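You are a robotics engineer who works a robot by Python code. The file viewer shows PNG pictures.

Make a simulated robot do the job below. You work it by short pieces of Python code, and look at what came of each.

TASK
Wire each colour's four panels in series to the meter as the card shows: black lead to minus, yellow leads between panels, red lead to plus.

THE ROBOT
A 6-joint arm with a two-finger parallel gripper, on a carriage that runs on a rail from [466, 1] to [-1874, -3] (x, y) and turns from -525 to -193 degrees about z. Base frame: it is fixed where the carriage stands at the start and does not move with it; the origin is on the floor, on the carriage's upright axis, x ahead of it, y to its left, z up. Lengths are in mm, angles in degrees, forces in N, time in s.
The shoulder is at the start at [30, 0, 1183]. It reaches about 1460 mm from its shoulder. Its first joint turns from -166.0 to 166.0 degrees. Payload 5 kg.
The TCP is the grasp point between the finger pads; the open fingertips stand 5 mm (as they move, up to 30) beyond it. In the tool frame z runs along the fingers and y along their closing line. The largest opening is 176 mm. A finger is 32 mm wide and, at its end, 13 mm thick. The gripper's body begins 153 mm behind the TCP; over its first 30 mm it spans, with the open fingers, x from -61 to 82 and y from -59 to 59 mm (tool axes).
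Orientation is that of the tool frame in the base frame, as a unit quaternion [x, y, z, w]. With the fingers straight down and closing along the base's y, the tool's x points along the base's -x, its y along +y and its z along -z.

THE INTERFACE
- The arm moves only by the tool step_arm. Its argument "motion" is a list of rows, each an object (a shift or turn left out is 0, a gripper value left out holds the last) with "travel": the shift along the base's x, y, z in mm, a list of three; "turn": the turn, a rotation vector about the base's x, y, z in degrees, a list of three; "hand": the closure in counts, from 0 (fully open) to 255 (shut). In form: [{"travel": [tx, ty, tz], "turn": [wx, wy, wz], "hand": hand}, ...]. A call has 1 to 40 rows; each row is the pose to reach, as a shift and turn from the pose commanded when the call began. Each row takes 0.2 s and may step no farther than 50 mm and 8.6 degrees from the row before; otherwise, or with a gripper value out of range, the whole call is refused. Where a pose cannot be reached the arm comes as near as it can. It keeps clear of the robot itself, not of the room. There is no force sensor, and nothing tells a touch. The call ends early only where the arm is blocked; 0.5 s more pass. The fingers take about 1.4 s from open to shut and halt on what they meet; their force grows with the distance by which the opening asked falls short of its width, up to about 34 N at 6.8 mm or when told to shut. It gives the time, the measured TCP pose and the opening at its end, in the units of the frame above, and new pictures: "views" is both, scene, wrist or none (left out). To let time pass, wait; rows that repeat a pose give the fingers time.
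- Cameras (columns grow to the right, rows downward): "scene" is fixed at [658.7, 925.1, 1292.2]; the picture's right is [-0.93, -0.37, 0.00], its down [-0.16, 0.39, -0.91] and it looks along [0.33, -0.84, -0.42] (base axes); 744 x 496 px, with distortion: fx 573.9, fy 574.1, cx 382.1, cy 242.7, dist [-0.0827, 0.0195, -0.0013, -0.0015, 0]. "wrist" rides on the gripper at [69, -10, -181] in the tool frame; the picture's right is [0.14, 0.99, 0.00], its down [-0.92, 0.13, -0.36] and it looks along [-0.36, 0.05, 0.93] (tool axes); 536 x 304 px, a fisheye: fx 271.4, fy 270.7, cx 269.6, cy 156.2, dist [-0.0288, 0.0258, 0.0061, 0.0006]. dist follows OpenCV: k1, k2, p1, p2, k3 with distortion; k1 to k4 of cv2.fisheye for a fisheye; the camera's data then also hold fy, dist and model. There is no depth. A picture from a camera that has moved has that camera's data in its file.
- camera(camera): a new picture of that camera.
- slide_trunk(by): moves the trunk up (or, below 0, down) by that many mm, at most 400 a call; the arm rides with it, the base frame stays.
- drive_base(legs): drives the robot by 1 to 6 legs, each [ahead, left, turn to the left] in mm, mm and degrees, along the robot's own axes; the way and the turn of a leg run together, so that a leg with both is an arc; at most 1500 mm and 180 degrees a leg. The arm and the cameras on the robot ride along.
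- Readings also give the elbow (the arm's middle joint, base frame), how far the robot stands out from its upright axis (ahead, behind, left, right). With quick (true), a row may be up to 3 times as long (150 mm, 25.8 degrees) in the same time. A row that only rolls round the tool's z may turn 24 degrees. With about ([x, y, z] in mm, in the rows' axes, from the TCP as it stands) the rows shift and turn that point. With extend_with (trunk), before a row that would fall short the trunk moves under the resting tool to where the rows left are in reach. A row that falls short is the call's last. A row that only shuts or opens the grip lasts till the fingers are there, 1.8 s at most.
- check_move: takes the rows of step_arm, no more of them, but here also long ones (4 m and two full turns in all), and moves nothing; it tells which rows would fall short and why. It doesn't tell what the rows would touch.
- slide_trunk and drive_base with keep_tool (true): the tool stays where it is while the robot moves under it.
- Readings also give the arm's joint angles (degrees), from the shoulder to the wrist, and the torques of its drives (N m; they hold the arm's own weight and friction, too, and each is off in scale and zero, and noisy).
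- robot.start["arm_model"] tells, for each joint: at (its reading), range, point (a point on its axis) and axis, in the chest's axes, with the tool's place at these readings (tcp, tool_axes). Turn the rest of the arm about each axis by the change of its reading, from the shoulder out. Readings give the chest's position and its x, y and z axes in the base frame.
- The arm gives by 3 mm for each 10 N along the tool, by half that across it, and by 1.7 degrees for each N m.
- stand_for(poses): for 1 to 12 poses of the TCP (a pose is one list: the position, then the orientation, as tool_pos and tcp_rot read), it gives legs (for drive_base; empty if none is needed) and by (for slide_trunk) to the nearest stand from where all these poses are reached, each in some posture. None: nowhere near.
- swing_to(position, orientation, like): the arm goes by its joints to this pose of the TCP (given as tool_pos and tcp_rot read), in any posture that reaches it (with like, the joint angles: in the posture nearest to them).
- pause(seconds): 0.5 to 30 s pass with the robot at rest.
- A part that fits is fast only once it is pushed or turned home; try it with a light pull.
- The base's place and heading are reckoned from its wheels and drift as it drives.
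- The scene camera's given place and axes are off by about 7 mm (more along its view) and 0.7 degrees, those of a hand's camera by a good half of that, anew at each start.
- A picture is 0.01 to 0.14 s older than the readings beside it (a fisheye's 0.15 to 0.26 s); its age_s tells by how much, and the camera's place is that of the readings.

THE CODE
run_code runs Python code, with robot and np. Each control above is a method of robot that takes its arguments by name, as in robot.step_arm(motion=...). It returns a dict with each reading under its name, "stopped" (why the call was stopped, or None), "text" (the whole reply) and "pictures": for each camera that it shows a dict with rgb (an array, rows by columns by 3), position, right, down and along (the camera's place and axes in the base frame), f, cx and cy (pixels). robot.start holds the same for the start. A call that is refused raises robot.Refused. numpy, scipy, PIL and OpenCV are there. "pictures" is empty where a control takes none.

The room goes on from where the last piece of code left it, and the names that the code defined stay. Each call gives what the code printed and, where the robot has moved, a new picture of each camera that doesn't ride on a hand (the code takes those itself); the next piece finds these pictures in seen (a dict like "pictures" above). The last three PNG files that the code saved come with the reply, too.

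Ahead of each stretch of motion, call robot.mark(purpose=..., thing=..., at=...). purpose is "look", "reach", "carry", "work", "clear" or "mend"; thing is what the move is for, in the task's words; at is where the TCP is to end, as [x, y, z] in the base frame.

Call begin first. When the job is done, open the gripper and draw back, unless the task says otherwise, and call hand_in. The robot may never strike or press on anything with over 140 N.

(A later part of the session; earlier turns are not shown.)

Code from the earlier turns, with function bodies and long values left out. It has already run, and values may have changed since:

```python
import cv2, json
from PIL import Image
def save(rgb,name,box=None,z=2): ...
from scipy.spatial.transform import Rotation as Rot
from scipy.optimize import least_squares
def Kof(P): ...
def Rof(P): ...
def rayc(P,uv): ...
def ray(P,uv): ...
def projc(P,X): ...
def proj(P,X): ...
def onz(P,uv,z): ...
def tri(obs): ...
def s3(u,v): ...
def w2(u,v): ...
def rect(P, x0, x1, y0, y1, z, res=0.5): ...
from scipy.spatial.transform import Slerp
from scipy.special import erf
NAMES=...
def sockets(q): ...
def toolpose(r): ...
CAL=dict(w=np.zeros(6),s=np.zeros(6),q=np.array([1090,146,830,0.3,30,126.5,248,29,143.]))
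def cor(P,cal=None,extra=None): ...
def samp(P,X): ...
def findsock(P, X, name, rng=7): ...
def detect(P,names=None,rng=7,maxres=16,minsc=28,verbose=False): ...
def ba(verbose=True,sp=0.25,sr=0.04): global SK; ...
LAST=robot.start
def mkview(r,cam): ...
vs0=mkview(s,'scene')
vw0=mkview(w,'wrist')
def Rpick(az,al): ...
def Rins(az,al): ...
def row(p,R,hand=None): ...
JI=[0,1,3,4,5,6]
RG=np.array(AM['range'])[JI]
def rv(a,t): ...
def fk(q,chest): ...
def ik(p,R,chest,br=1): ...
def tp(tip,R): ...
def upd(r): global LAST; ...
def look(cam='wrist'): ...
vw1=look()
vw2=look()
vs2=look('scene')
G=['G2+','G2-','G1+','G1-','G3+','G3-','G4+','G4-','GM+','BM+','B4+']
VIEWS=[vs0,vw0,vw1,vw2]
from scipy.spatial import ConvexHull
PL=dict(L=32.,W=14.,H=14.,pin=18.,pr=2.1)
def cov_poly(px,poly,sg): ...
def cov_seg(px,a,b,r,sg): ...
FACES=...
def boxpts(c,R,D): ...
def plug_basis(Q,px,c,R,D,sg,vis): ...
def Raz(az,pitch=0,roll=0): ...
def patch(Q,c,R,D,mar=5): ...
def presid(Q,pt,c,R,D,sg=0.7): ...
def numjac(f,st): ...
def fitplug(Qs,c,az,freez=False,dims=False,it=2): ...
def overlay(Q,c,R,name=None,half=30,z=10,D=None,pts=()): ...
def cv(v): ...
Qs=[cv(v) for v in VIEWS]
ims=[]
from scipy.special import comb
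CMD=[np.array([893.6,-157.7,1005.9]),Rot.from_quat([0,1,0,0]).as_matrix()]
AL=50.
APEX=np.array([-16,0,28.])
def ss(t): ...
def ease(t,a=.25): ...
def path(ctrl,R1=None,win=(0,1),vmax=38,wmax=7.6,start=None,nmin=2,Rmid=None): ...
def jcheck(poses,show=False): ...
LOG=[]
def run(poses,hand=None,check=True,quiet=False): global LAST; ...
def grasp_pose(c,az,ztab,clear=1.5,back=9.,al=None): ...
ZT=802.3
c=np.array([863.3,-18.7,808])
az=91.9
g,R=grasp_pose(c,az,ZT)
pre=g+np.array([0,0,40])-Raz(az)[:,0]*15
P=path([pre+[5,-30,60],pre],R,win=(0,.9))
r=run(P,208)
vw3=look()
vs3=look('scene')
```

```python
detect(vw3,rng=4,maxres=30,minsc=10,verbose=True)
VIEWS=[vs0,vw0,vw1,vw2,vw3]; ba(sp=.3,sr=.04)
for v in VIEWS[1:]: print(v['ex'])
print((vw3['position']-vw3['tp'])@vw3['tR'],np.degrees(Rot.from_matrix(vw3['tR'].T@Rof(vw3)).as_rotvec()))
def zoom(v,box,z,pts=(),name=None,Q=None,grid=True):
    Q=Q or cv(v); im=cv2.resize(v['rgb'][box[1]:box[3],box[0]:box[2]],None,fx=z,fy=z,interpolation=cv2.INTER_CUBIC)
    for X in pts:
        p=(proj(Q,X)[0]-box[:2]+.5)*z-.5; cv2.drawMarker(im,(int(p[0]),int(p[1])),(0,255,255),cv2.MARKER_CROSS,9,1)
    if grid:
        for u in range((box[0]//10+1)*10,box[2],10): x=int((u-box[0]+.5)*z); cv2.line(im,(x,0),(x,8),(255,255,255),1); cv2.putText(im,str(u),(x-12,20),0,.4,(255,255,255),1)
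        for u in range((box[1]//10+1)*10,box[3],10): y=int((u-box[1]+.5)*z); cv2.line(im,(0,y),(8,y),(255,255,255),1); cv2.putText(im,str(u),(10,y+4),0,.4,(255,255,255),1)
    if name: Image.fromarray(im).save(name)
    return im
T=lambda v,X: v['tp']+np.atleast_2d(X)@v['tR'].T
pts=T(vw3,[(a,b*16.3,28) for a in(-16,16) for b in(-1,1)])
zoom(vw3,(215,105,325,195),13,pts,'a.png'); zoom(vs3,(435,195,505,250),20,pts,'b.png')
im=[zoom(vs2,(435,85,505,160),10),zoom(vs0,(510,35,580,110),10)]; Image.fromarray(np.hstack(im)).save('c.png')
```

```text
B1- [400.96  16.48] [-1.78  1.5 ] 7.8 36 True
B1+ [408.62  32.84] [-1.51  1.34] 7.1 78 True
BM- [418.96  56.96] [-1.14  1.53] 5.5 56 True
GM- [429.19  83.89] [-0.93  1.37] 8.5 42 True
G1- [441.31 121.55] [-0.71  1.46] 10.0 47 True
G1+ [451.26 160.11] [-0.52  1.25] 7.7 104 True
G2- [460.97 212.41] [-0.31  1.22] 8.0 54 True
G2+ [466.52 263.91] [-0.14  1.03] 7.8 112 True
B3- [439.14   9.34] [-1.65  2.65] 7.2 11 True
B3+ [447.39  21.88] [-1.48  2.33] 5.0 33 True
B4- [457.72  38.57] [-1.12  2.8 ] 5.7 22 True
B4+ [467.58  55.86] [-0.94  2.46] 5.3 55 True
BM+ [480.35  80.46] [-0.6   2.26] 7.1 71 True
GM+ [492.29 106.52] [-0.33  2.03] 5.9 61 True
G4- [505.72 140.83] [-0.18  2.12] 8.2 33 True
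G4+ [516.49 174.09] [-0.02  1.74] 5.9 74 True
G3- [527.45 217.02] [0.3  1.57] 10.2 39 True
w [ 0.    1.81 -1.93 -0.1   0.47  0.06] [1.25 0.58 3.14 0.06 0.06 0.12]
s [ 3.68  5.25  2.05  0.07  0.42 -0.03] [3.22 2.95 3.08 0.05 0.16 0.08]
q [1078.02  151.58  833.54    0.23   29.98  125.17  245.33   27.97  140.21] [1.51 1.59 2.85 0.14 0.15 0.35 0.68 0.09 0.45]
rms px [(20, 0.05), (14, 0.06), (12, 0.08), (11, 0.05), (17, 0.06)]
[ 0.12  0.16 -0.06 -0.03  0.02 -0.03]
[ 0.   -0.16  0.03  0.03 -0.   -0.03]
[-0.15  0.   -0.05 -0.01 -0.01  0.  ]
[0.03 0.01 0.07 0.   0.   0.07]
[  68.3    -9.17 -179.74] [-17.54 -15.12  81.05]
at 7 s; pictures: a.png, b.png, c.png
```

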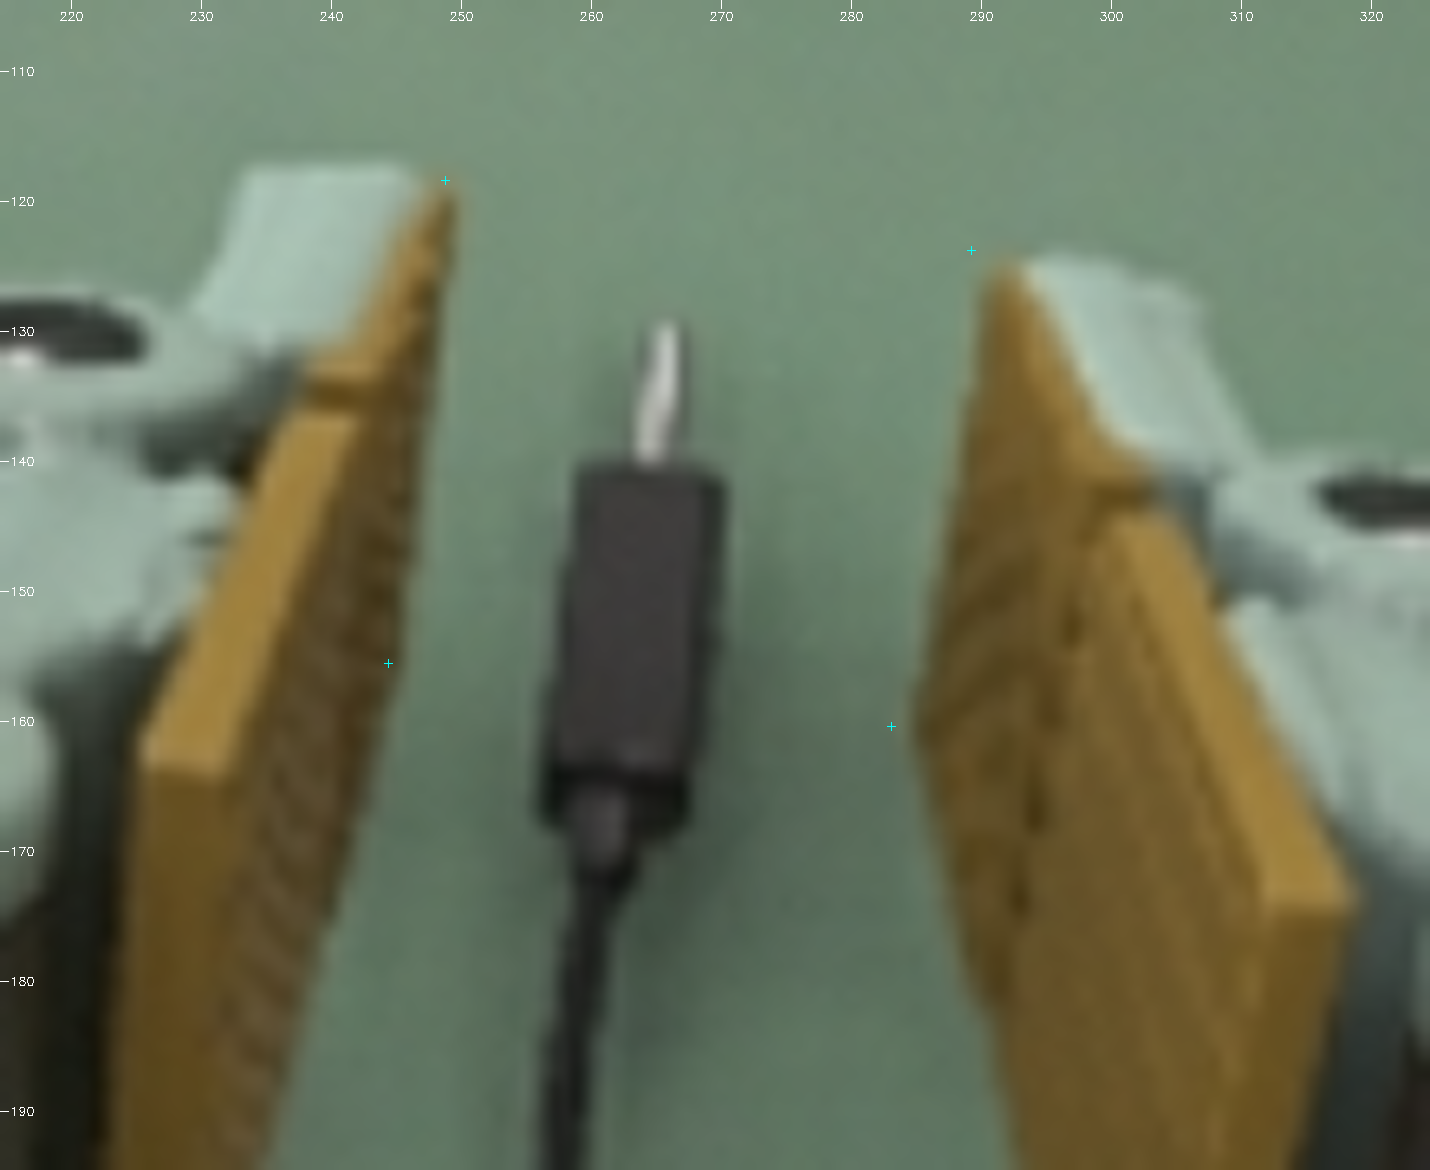

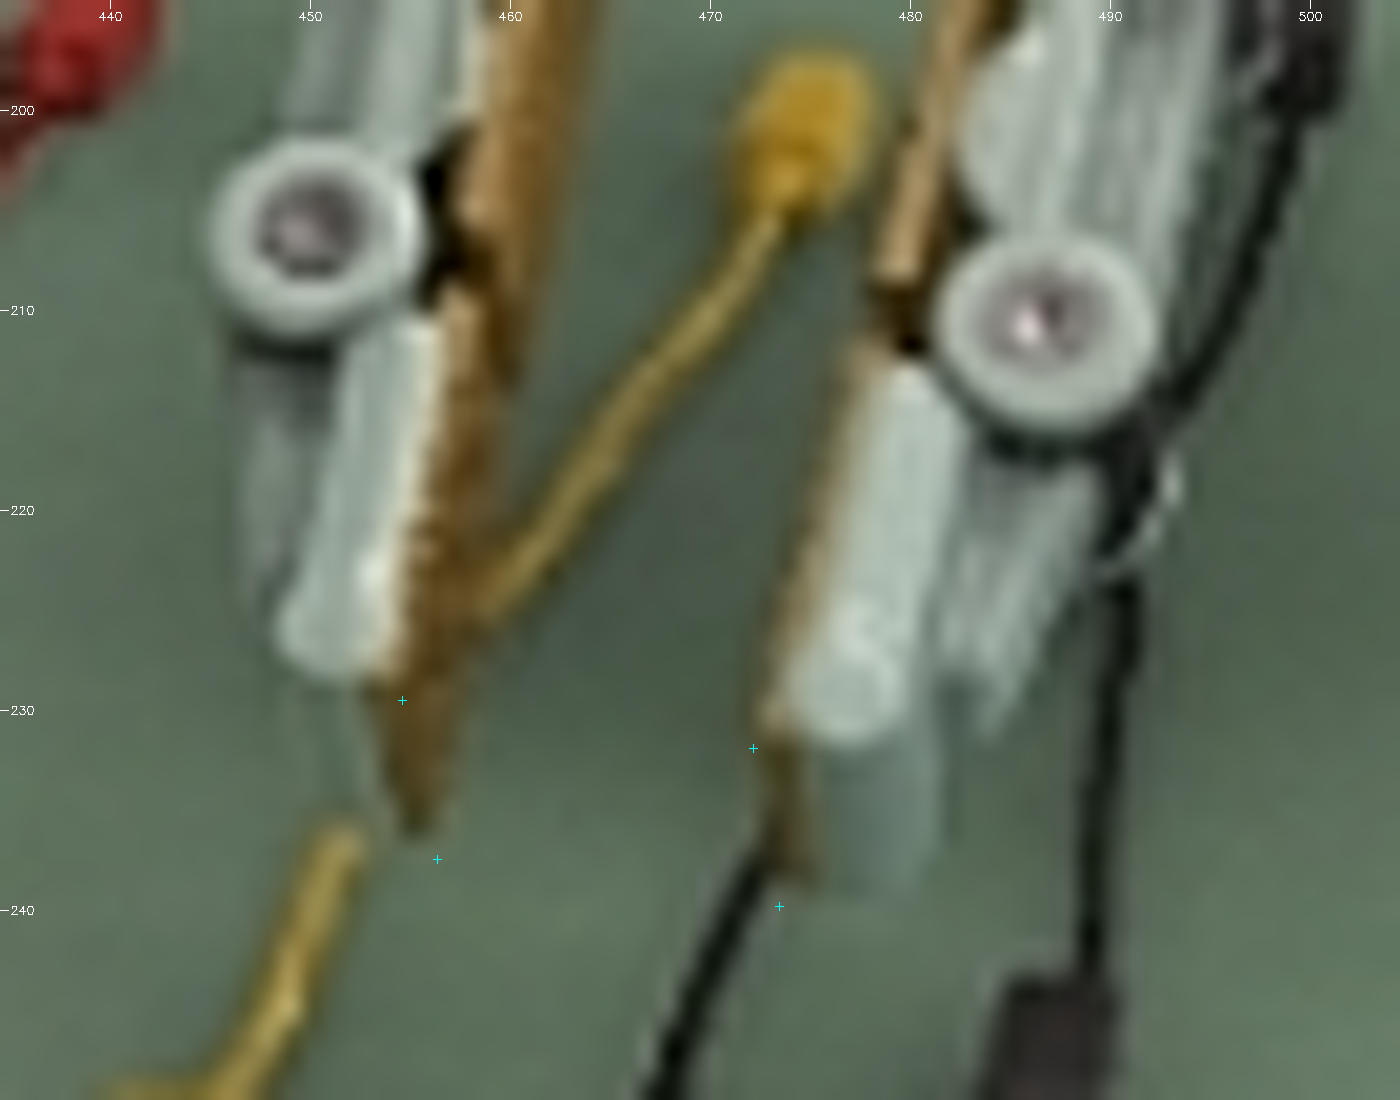

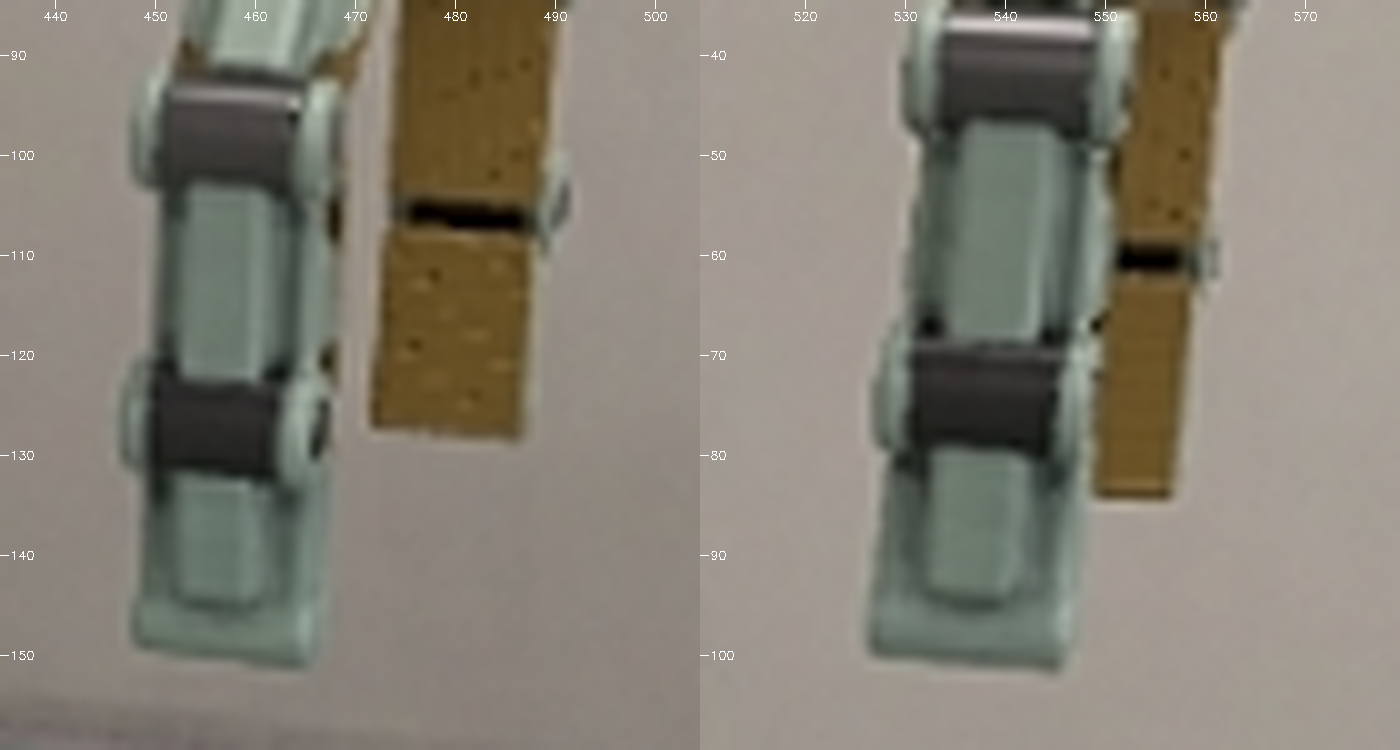

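```python
ALLW=[vw0,vw1,vw2,vw3]
def mount():
    t=np.mean([(v['position']-v['tp'])@v['tR'] for v in ALLW],0); R=Rot.from_matrix([v['tR'].T@Rof(v) for v in ALLW]).mean().as_matrix(); return t,R
MT,MR=mount(); MT=np.clip(MT,[68.5,-10.5,-181.5],[69.5,-9.5,-180.5]); print(MT)
def handpose(v):
    R=Rof(v)@MR.T; return v['position']-R@MT,R
for v in ALLW: print(handpose(v)[0]-v['tp'])
hp,hR=handpose(vw3)
FC={(-16,1):((455.8,236.3),(284.7,160.3)),(16,1):((454.4,228.3),(290.4,125.1)),(-16,-1):((473.1,238.6),(245.7,155.3)),(16,-1):((472.4,231.0),(249.7,119.1))}
for k,(a,b) in FC.items():
    X,e=tri([(cv(vs3),a),(cv(vw3),b)]); print(k,X,(X-hp)@hR,e)
h2,R2=handpose(vw2); h0,R0_=handpose(vw0)
print(proj(cv(vs2),h2+np.array([[-16,-88,5],[16,-88,5]])@R2.T),'seen (471.6,127.3),(486.9,128.3)'); print(proj(cv(vs0),h0+np.array([[16,-88,5]])@R0_.T),'seen (556.6,84.4)')
Qs=[cv(v) for v in (vs0,vw1,vw2,vw3)]
for c0,a0 in [((863,-18.7,808),92),((965,-8.5,808),109),((965,77,808),-86),((1025,-31,808),82)]:
    p,e=fitplug(Qs if c0[1]<50 else [Qs[0],Qs[3]],np.array(c0,float),a0,True,True); print(p,e)
pts=h2+np.array([[a,b*88,5] for a in(-16,16) for b in(-1,1)])@R2.T
Image.fromarray(np.hstack([zoom(vw2,(110,105,170,190),11,pts),zoom(vw2,(360,135,420,220),11,pts)])).save('a.png')
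```

```text
[  68.72   -9.5  -180.5 ]
[-1.47 -0.15 -0.73]
[0.49 0.09 0.45]
[ 0.67 -0.26  0.81]
[ 0.63  0.43 -0.74]
(-16, 1) [880.98 -42.23 846.15] [-14.69  16.83  25.48] [array([0.1, 0. ]), array([ 0.2, -0. ])]
(16, 1) [880.08 -23.21 870.28] [16.04 16.5  24.69] [array([0.1, 0. ]), array([ 0.2, -0. ])]
(-16, -1) [848.25 -43.39 846.45] [-14.56 -15.92  25.24] [array([-0., -0.]), array([-0.,  0.])]
(16, -1) [847.03 -23.68 870.17] [ 16.29 -16.54  25.26] [array([-0.2, -0. ]), array([-0.5,  0. ])]
[[470.87 129.29]
 [485.97 130.77]] seen (471.6,127.3),(486.9,128.3)
[[556.63  87.06]] seen (556.6,84.4)
[863.1  -18.41 808.8   92.33  26.67  11.89  10.24  15.68] 8.59377141647056
[964.7   -8.19 809.89 108.91  27.52  11.7    8.71  16.15] 11.103450167192698
[965.13  76.99 808.97 -85.95  27.39  11.01   9.77  29.05] 10.040297432252995
[1026.08  -29.58  809.42   77.42   27.23   11.2     9.01   15.15] 9.303621636480216
at 7 s; pictures: a.png
```

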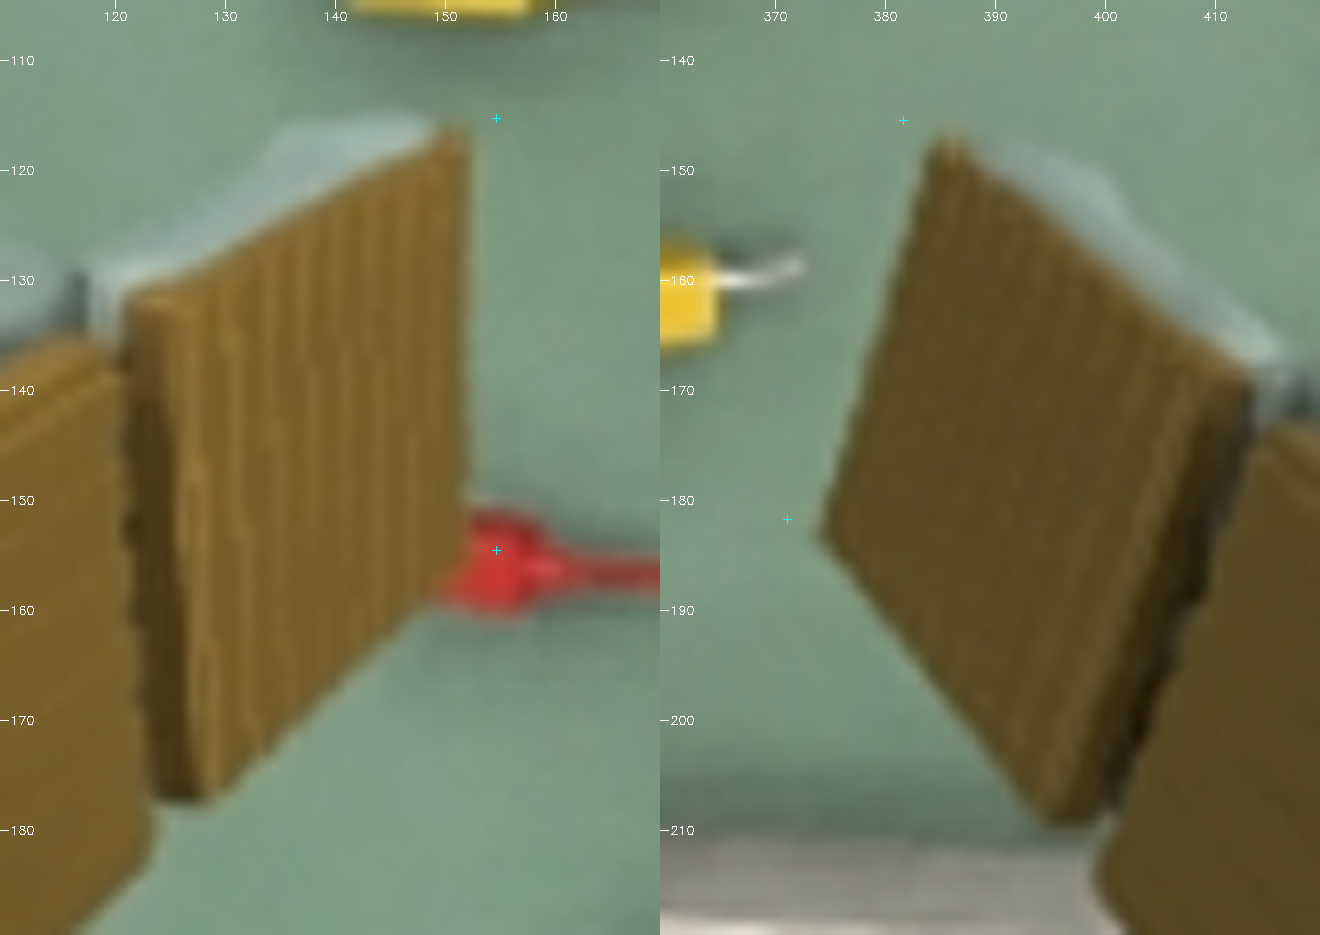

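```python
# tool-tied observations: (view, wrist view giving the hand pose, sx, y, which tip length, pixel)
TOBS=[(vs2,vw2,-1,-88,0,(471.6,127.3)),(vs2,vw2,1,-88,0,(486.9,128.3)),(vs0,vw0,1,-88,0,(556.6,84.4)),
      (vw2,vw2,1,-88,0,(152.3,116.3)),(vw2,vw2,-1,-88,0,(152.0,156.0)),(vw2,vw2,1,88,0,(384.3,146.5)),(vw2,vw2,-1,88,0,(373.8,183.3))]
for (a,b),(u,v_) in FC.items(): TOBS+=[(vs3,vw3,np.sign(a),b*16.3,1,u),(vw3,vw3,np.sign(a),b*16.3,1,v_)]
CAL['t']=np.array([4.7,29,15.6,0,0.])
def ba(verbose=True,sp=0.25,sr=0.04):
    V=[v for v in VIEWS if v['obs']]; wi=[i for i,v in enumerate(V) if v['cam']=='wrist']; n0=26
    def unpack(p): return dict(w=p[:6],s=p[6:12],q=p[12:21],t=p[21:26])
    HP=[handpose(o[1]) for o in TOBS]
    def fv(p,i):
        c=unpack(p); v=V[i]; ex=p[n0+6*wi.index(i):n0+6+6*wi.index(i)] if i in wi else None
        return (proj(cor(v,c,ex),sockets(c['q'])[[NAMES.index(n) for n in v['obs']]])-np.array(list(v['obs'].values()))).ravel()/0.12
    def ft(p):
        c=unpack(p); t=c['t']
        return np.concatenate([(proj(cor(o[0],c),hp+hR@[o[2]*t[2]+t[3],o[3]+t[4],t[o[4]]])[0]-o[5])/0.6 for o,(hp,hR) in zip(TOBS,HP)]+[c['w']/np.array([3,3,4,.35,.35,.35]),c['s']/np.array([5,5,9,.6,.6,.6]),(t-[4.7,29,15.6,0,0])/[.8,1.5,.6,.5,.5]])
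    sg=np.tile([sp]*3+[sr]*3,len(wi))
    def f(p): return np.concatenate([fv(p,i) for i in range(len(V))]+[ft(p),p[n0:]/sg])
    ofs=np.cumsum([0]+[2*len(v['obs']) for v in V])
    def jac(p):
        f0=f(p); J=np.zeros((len(f0),len(p))); h=1e-4
        for k in range(n0): d=p.copy(); d[k]+=h; J[:,k]=(f(d)-f0)/h
        for m,i in enumerate(wi):
            for k in range(n0+6*m,n0+6*m+6):
                d=p.copy(); d[k]+=h; J[ofs[i]:ofs[i+1],k]=(fv(d,i)-f0[ofs[i]:ofs[i+1]])/h; J[len(f0)-len(sg)+k-n0,k]=1/sg[k-n0]
        return J
    p0=np.r_[CAL['w'],CAL['s'],CAL['q'],CAL['t'],np.concatenate([V[i].get('ex',np.zeros(6)) for i in wi])]
    r=least_squares(f,p0,jac=jac,loss='soft_l1',f_scale=2,max_nfev=15,x_scale='jac')
    CAL.update(unpack(r.x)); sd=np.sqrt(np.diag(np.linalg.inv(r.jac.T@r.jac)))
    for k,i in enumerate(wi): V[i]['ex']=r.x[n0+6*k:n0+6+6*k]
    if verbose:
        print('w',CAL['w'],sd[:6]);print('s',CAL['s'],sd[6:12]);print('q',CAL['q'],sd[12:21]);print('t',CAL['t'],sd[21:26])
        print('rms px',[(len(v['obs']),round(float(np.sqrt(np.mean(fv(r.x,i)**2))*.12),2)) for i,v in enumerate(V)][-8:], 'ex rms',np.sqrt(np.mean(r.x[n0:].reshape(-1,6)**2,0)))
    global SK; SK=dict(zip(NAMES,sockets(CAL['q'])))
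ba()
Qs=[cv(v) for v in (vs0,vw1,vw2,vw3)]
p,e=fitplug(Qs,np.array([863,-18.7,806]),92,True,True); print(p,e)
hp,hR=handpose(vw3); print('corner',hp+hR@[-16,0,CAL['t'][1]],'hand-cmd',hp-CMD[0],np.degrees(Rot.from_matrix(hR@CMD[1].T).as_rotvec()))
# rack foot: table height from the rack's near corner (top and bottom) in the scene picture
zoom(vs0,(205,365,245,405),22,name='a.png')
```

```text
w [ 0.69  1.86  0.96 -0.1   0.47  0.1 ] [0.43 0.3  0.88 0.04 0.04 0.08]
s [ 1.19  8.34  2.03  0.08  0.47 -0.  ] [2.01 1.   1.98 0.03 0.1  0.05]
q [1079.31  152.76  830.6     0.17   30.    125.27  245.51   27.99  140.28] [0.65 0.65 0.83 0.08 0.09 0.22 0.43 0.06 0.29]
t [ 3.09 28.25 15.63 -0.2   0.99] [0.79 0.86 0.18 0.37 0.44]
rms px [(20, 0.05), (14, 0.06), (12, 0.07), (11, 0.05), (17, 0.04)] ex rms [0.1  0.13 0.04 0.02 0.01 0.07]
[863.98 -17.11 805.99  92.26  26.63  11.94  10.47  15.83] 8.494185109707514
corner [864.11 -41.48 843.39] hand-cmd [ 0.07  0.88 -0.3 ] [ 0.26  0.11 -0.05]
at 7 s; pictures: a.png
```

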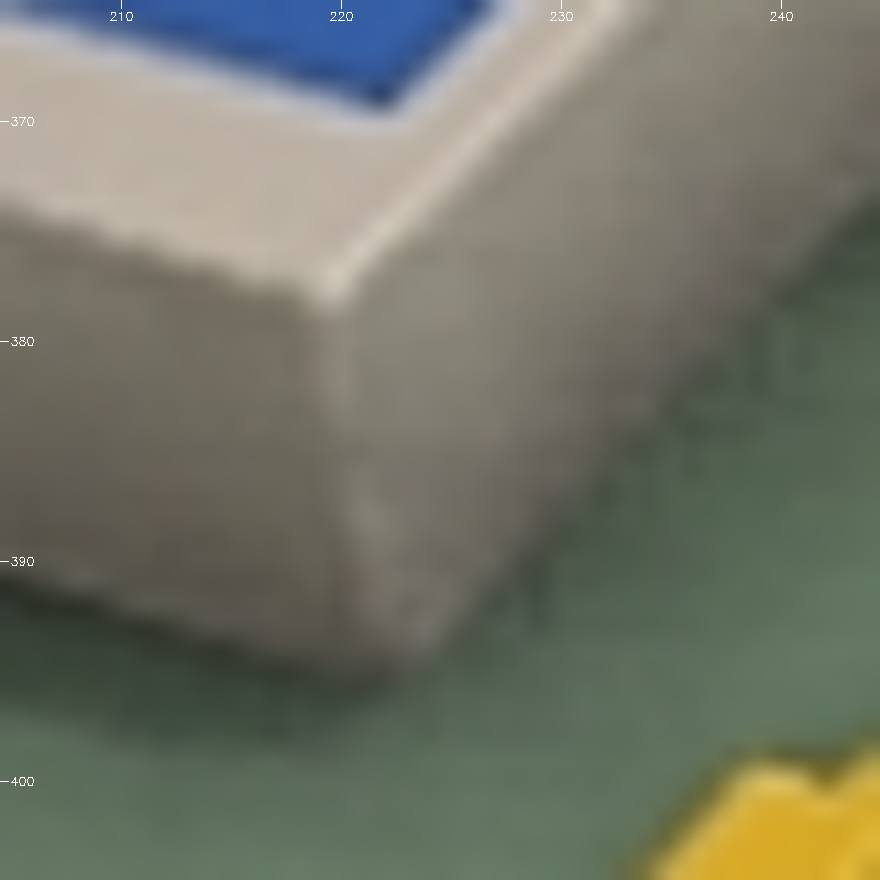

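```python
PL.update(L=27.,W=12.,H=11.,pin=17.)
ZT=800.; APEX=np.array([-16,0.8,28.8])
c=np.array([864.0,-17.1,806]); az=92.2
g,R=grasp_pose(c,az,ZT,clear=1.5,back=9.5); off=np.array([0,0.6,-0.2]); g=g-off; print(g)
robot.mark(purpose='reach',thing='black lead plug',at=g.tolist())
P=path([g+[0,0,15],g],R,vmax=18)
r=run(P)
vw4=look(); r=run([(g,R)],255); vw5=look(); vs5=look('scene'); ALLW+=[vw4,vw5]
print(r['text'])
for v in (vw4,vw5): print(handpose(v)[0]-CMD[0])
Image.fromarray(np.hstack([zoom(v,(225,100,310,195),9) for v in (vw4,vw5)])).save('a.png'); zoom(vs5,(435,225,495,280),16,name='b.png')
```

```text
[864.02 -38.99 832.47]
t 8.3 pos [865.0, -38.2, 831.9] err [ 0.98  0.79 -0.57] [ 0.3   0.13 -0.35] w 32.6 stop None
t 9.0 pos [865.0, -38.1, 832.1] err [ 0.98  0.89 -0.37] [ 0.23 -0.    0.12] w 12.0 stop None
time_s: 9.0
tool_pos: [865.0, -38.1, 832.1]
tcp_rot: [0.627, 0.653, 0.294, -0.306]
grip_width: 12.0
joint angles: [22.3, 51.3, 0.0, 103.9, 51.3, 63.5, 25.2]
joint torques: [-0.83, -83.33, -2.86, -9.74, 1.24, 2.4, 0.13]
elbow: [654.4, -200.3, 1453.8]
joints allow a turn about the tool's z of: [140.0, -190.0]
trunk travel left (down, up): [-50.0, 300.0]
robot x, y, heading: [130.5, 0.7, -0.1]
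stands out: [809.0, 2234.0, 341.0, 357.0]
chest position: [130.1, 0.2, 1081.6]
chest axes: [[1.0, 0.0, 0.0], [0.0, 1.0, 0.0], [0.0, 0.0, 1.0]]
[-0.37  1.04 -1.06]
[-0.34  0.22 -0.5 ]
at 9 s; pictures: scene, a.png, b.png
```

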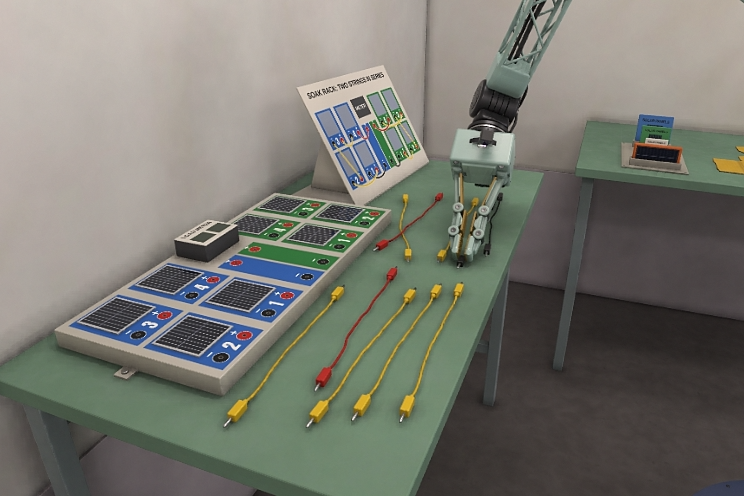

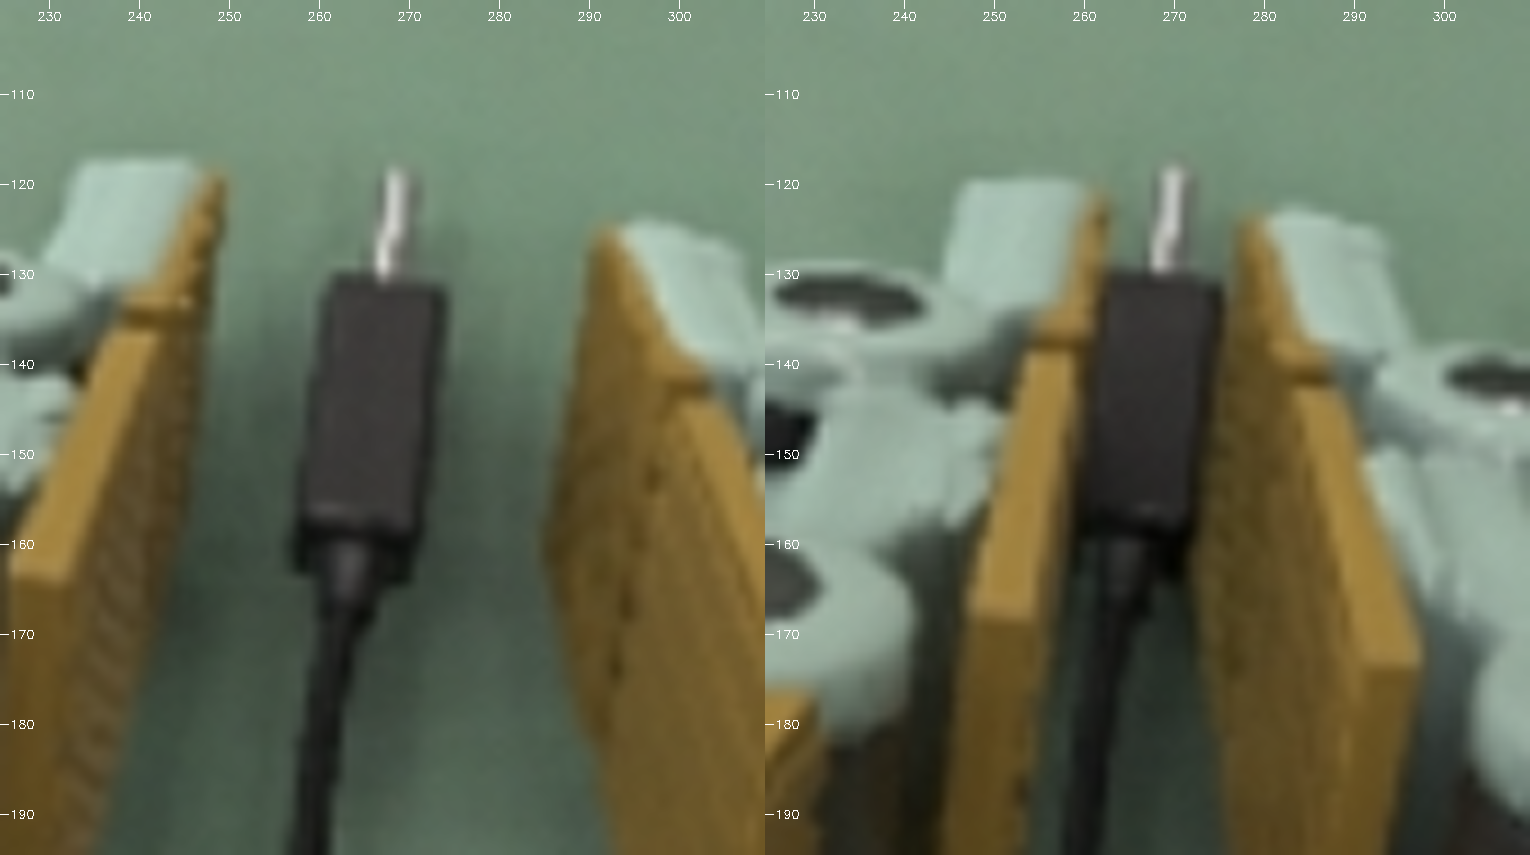

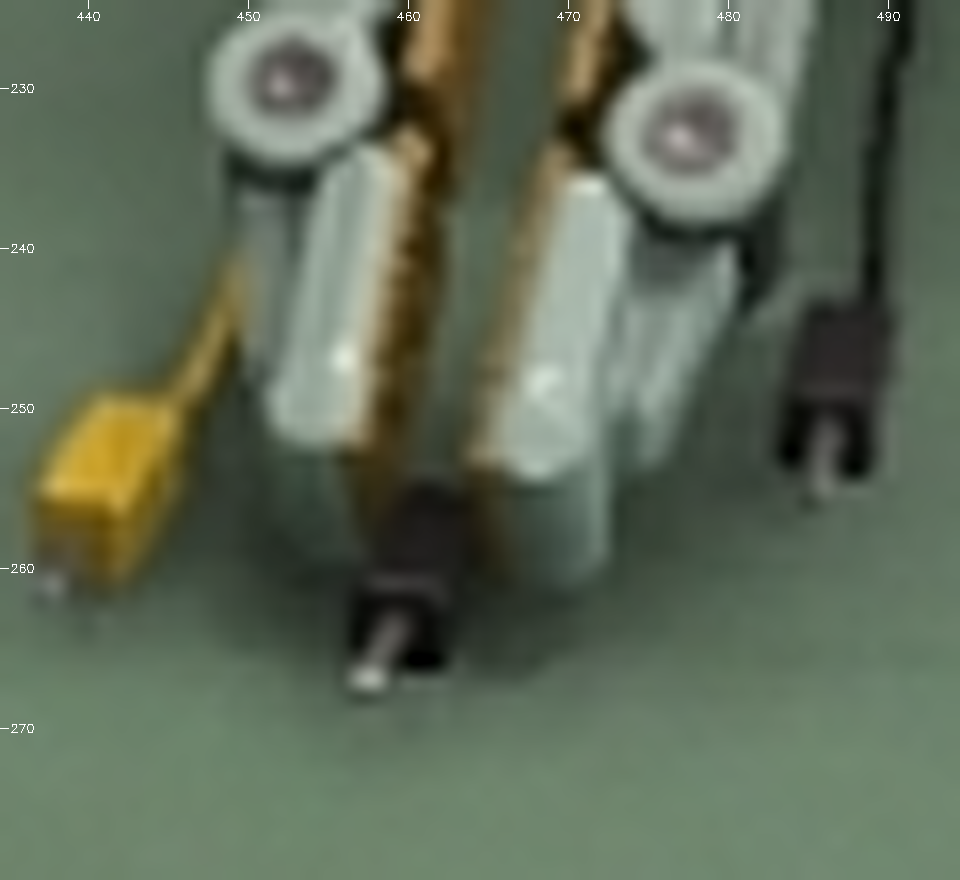

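```python
def pnp(v,sp=.5,sr=.08,names=None,rng=3,minsc=14,verbose=False):
    v.pop('ex',None); detect(v,names=names,rng=rng,maxres=22,minsc=minsc)
    for it in range(3):
        if not v['obs']: v['ex']=np.zeros(6); return
        X=np.array([SK[n] for n in v['obs']]); U=np.array(list(v['obs'].values()))
        f=lambda e:np.r_[((proj(cor(v,extra=e),X)-U)/.12).ravel(),e/np.array([sp]*3+[sr]*3)]
        r=least_squares(f,np.zeros(6),jac=numjac(f,np.full(6,1e-3)),loss='cauchy',f_scale=2.5); v['ex']=r.x
        d=np.linalg.norm(proj(cv(v),X)-U,axis=1); bad=[n for n,e in zip(v['obs'],d) if e>.4]
        if not bad: break
        for n in bad: del v['obs'][n]
    if verbose: print('pnp',len(v['obs']),v['ex'],'rms',np.sqrt(np.mean(d**2)).round(2))
def hpose(v):
    # hand pose from the corrected camera pose
    Q=cv(v); Rc=MR@Rot.from_rotvec(np.radians(CAL['w'][3:])).as_matrix(); tc=MT+MR@CAL['w'][:3]
    R=Rof(Q)@Rc.T; return Q['position']-R@tc,R
for v in (vw4,vw5):
    pnp(v,verbose=True); print(hpose(v)[0]-CMD[0],np.degrees(Rot.from_matrix(hpose(v)[1]@CMD[1].T).as_rotvec()))
p4,e=fitplug([cv(vw4)],np.array([864,-17.1,806]),92.2); print(p4,e)
p4b,e=fitplug([cv(vw4),cv(vw3),cv(vs3)],np.array([864,-17.1,806]),92.2,True,True); print(p4b,e)
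hp,hR=hpose(vw5)
for n,uv in [('tip',(269.9,118.3)),('base',(268.6,130.5))]:
    X=onz(cv(vw5),uv,806); print(n,X,(X-hp)@hR)
PH=(p4[:3]-hp)@hR; PA=Raz(92.2)[:,0]@hR; print(PH,PA)
def tcp_for(c,R): return np.array(c,float)-R@PH
Ri=Rins(33,AL); top=tcp_for([935,-140,1105],Ri)
P=path([CMD[0]+[0,-10,150],[868,-110,1110],top],Ri,win=(.12,1)); print(top,jcheck(P,True))
robot.mark(purpose='carry',thing='black lead',at=top.tolist())
r=run(P); vw6=look(); vs6=look('scene'); ALLW+=[vw6]
save(vw6['rgb'],'a.png',None,2.5); zoom(vs6,(340,20,540,290),4,name='b.png')
```

```text
pnp 10 [ 0.65 -0.47 -1.24  0.17 -0.04 -0.02] rms 0.09
[-0.07  1.4   0.58] [ 0.33  0.04 -0.27]
pnp 11 [ 0.2  -1.01  0.25  0.06  0.01  0.15] rms 0.09
[-0.29  1.42 -0.11] [0.27 0.07 0.17]
[863.66 -17.39 806.    91.81  27.    12.    11.    17.  ] 9.340082825940632
[863.8  -17.08 805.9   91.9   26.45  11.76  10.2   15.58] 9.227694535842193
tip [863.11  12.52 806.  ] [11.73  1.49 55.36]
base [863.63  -0.8  806.  ] [ 3.21  1.46 45.11]
[-7.38  0.8  32.36] [0.64 0.   0.77]
rows 23 min [  19.68   19.5   102.74   35.11   38.13 -104.7 ] max [ 25.36  51.3  115.15  60.15  67.08  29.12] step [ 1.03  2.84  1.17  4.72  2.35 11.56]
[ 913.25 -155.08 1125.04] True
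t 14.2 pos [913.6, -155.6, 1123.8] err [ 0.35 -0.52 -1.24] [-0.19  0.09 -0.3 ] w 12.0 stop None
at 14 s; pictures: scene, a.png, b.png
```

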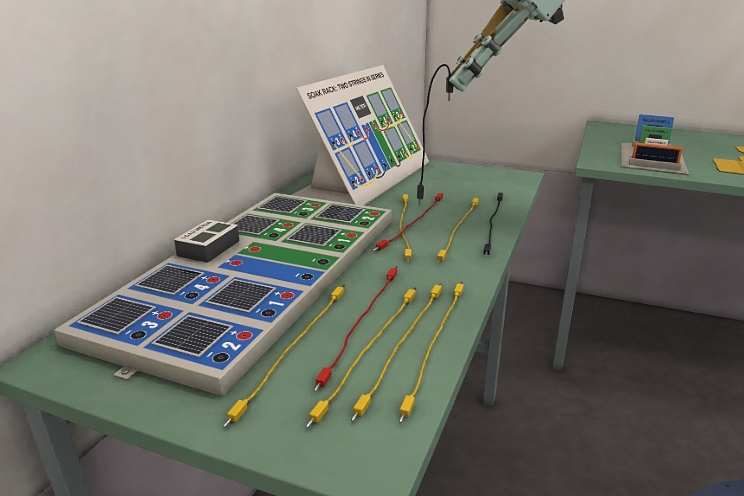

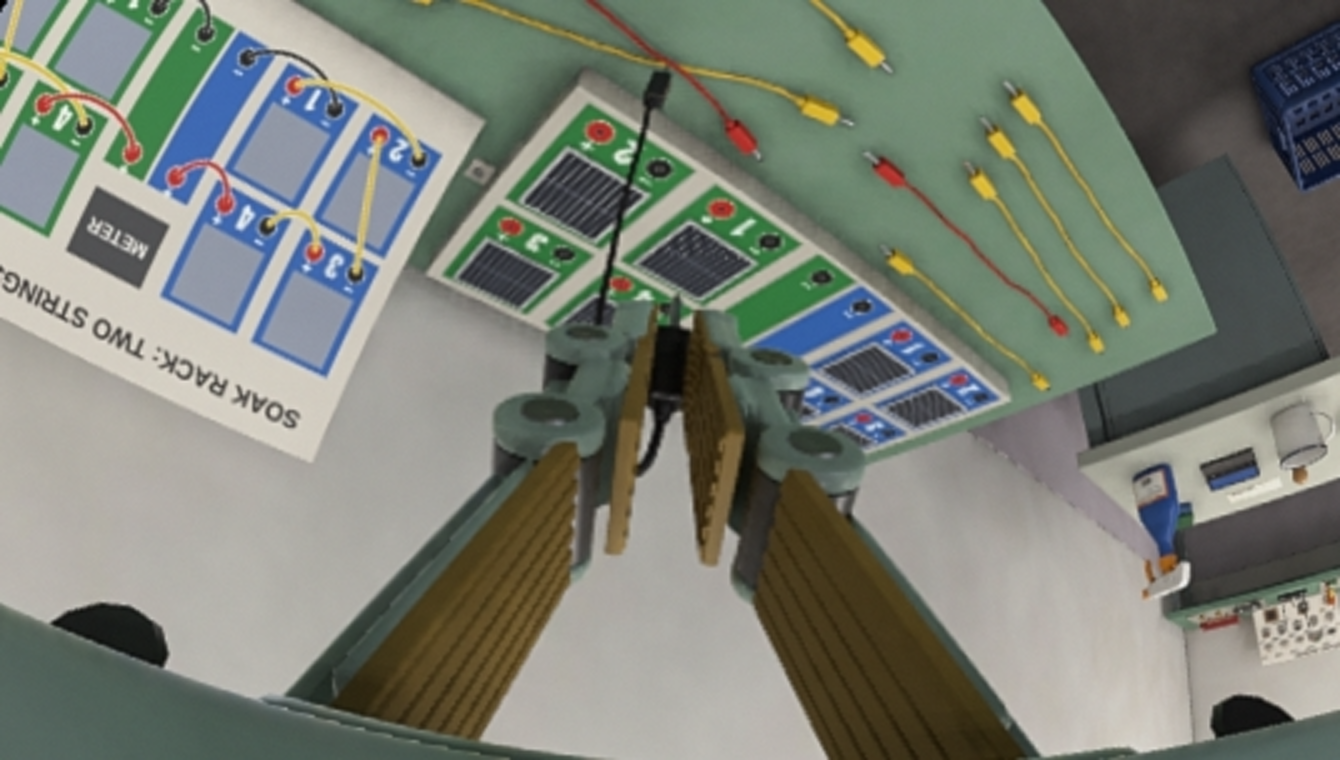

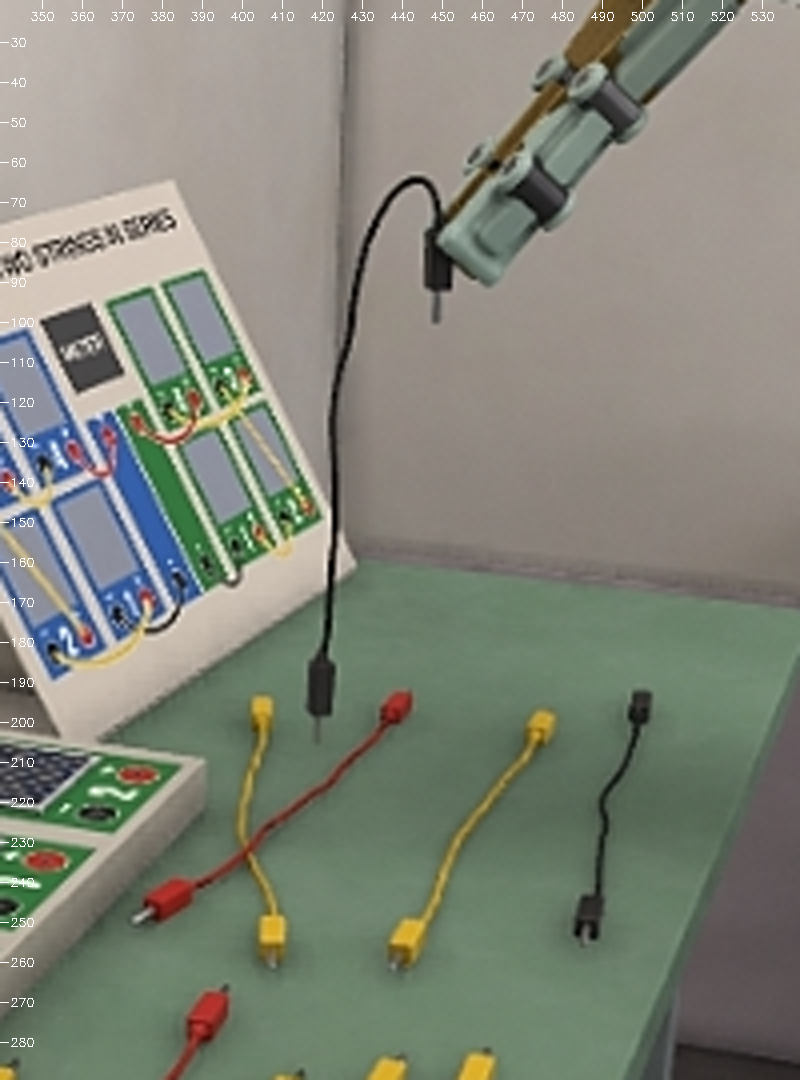

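```python
pnp(vw6,verbose=True)
VIEWS=[vs0,vw0,vw1,vw2,vw3,vw4,vw5,vw6]; ba(sp=.5,sr=.1)
MT0,MR0=mount(); print(MT0,np.degrees(Rot.from_matrix(MR0@MR.T).as_rotvec()))
print('hang',tri([(cv(vs6),(419.6,190.7)),(cv(vw6),(262.3,35.8))]))
p4,e=fitplug([cv(vw4)],np.array([864,-17.1,806]),92.2); hp,hR=hpose(vw5); PH=(p4[:3]-hp)@hR; PA=Raz(92.2)[:,0]@hR; print(PH,PA)
for n,uv in [('tip',(269.9,118.3)),('base',(268.6,130.5))]:
    X=onz(cv(vw5),uv,806); print(n,X,(X-hp)@hR)
def Rplug(hR,PA):
    a=hR@PA; y=hR[:,1]-a*(hR[:,1]@a); y/=np.linalg.norm(y); return np.c_[a,y,np.cross(a,y)]
hp,hR=hpose(vw6); print('hand-cmd',hp-CMD[0],np.degrees(Rot.from_matrix(hR@CMD[1].T).as_rotvec()))
c=hp+hR@PH; Rp=Rplug(hR,PA)
Image.fromarray(np.hstack([overlay(cv(vs6),c,Rp,half=24,z=16),overlay(cv(vw6),c,Rp,half=32,z=12)])).save('a.png')
```

```text
pnp 15 [-0.73  0.12 -0.71 -0.05  0.15  0.01] rms 0.11
w [ 0.41  1.51  1.14 -0.03  0.47  0.21] [0.4  0.3  0.75 0.05 0.05 0.07]
s [-0.33  8.68  3.55  0.08  0.58  0.03] [1.88 0.94 2.05 0.03 0.09 0.05]
q [1079.05  152.09  830.14    0.06   29.99  125.15  245.28   27.98  140.11] [0.68 0.73 0.72 0.08 0.08 0.23 0.44 0.06 0.29]
t [ 3.57 28.8  15.64  0.17  0.64] [0.69 0.81 0.18 0.33 0.4 ]
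rms px [(20, 0.05), (14, 0.05), (12, 0.07), (11, 0.05), (17, 0.04), (10, 0.05), (11, 0.06), (15, 0.07)] ex rms [0.31 0.33 0.48 0.06 0.05 0.09]
[  68.67   -9.78 -180.58] [ 0.02 -0.03 -0.03]
hang (array([ 984.25, -134.22,  888.89]), [array([-0., -0.]), array([ 0., -0.])])
[-6.74  0.41 32.23] [0.64 0.   0.77]
tip [862.8  12.2 806. ] [12.36  1.15 55.17]
base [863.3  -1.1 806. ] [ 3.85  1.1  44.95]
hand-cmd [-0.58 -0.9   0.28] [-0.16  0.02 -0.23]
at 14 s; pictures: a.png
```

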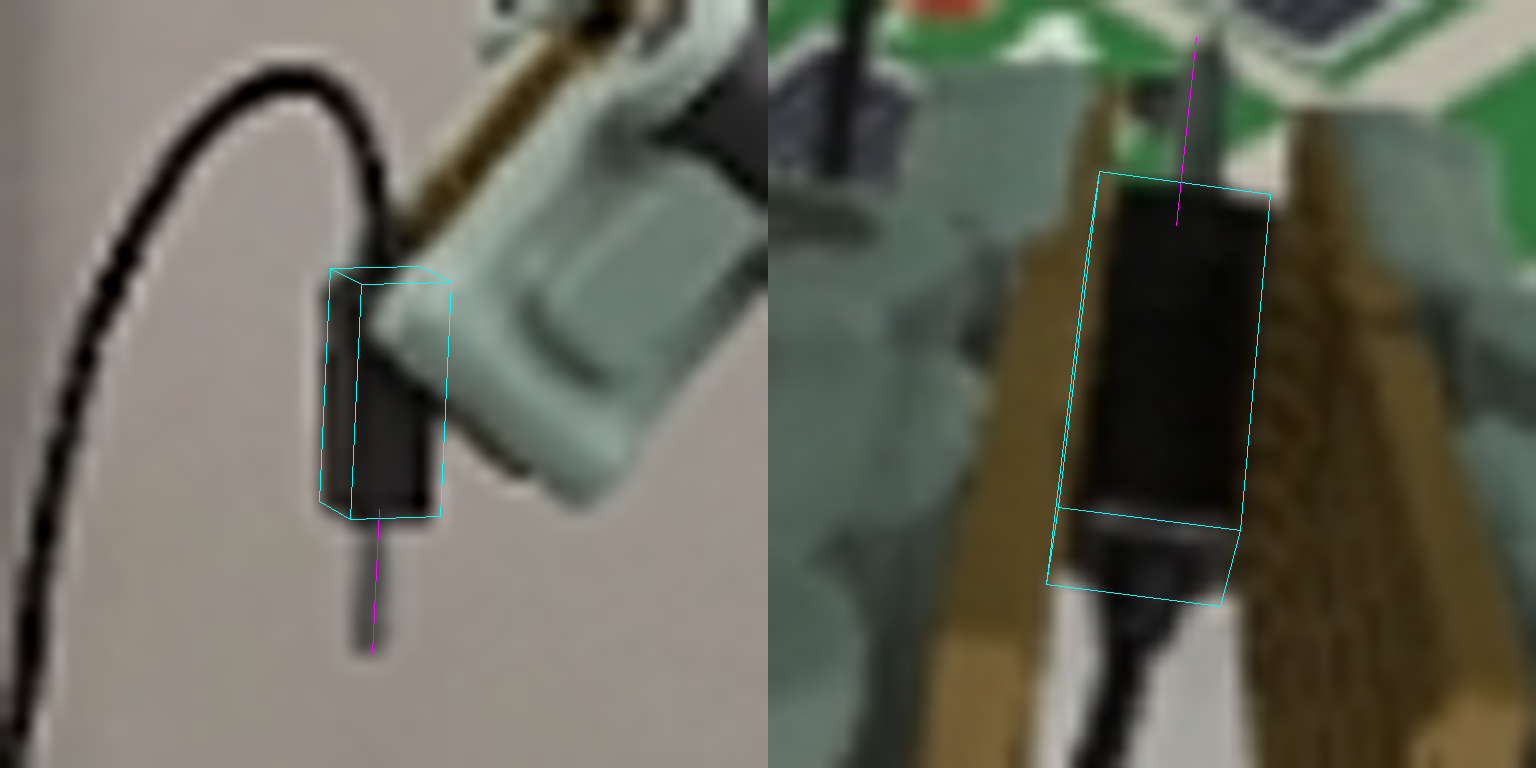

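```python
PH[1]=1.1
tgt=SK['G1-']; hov=tgt+[0,0,8+17+13.5]
P=path([tcp_for(c,Ri) for c in ([870,-185,1050],[880,-150,1010],[990,20,960],hov+[0,0,35],hov)],vmax=28)
for p,R in P: print(p+R@PH)
print(jcheck(P,True))
robot.mark(purpose='carry',thing='black lead plug to green panel 1 minus',at=tcp_for(hov,Ri).tolist())
r=run(P); vw7=look(); vs7=look('scene'); ALLW+=[vw7]
save(vw7['rgb'],'a.png',None,2.5); zoom(vs7,(290,160,490,300),7,name='b.png')
```

```text
[ 929.83 -143.17 1100.72]
[ 916.67 -151.15 1087.5 ]
[ 902.88 -154.5  1064.95]
[ 901.94 -142.63 1041.32]
[ 910.3  -124.2  1023.46]
[ 922.1  -104.66 1008.9 ]
[935.59 -85.07 995.96]
[950.18 -65.73 983.86]
[965.59 -46.79 972.15]
[981.66 -28.36 960.52]
[998.31 -10.57 948.7 ]
[1015.47    6.42  936.44]
[1033.03   22.35  923.36]
[1050.78   36.79  908.89]
[1067.95   48.78  891.79]
[1078.02   54.41  875.26]
[1079.16   54.92  868.64]
rows 17 min [   6.1    20.19  110.8    60.3    24.39 -134.7 ] max [  27.83   41.38  121.89  101.68   39.09 -104.6 ] step [2.17 2.07 2.49 4.25 1.72 5.01]
True
t 18.2 pos [1058.6, 40.4, 887.5] err [ 0.55  0.5  -1.5 ] [-0.01  0.21  0.17] w 12.0 stop None
at 18 s; pictures: scene, a.png, b.png
```

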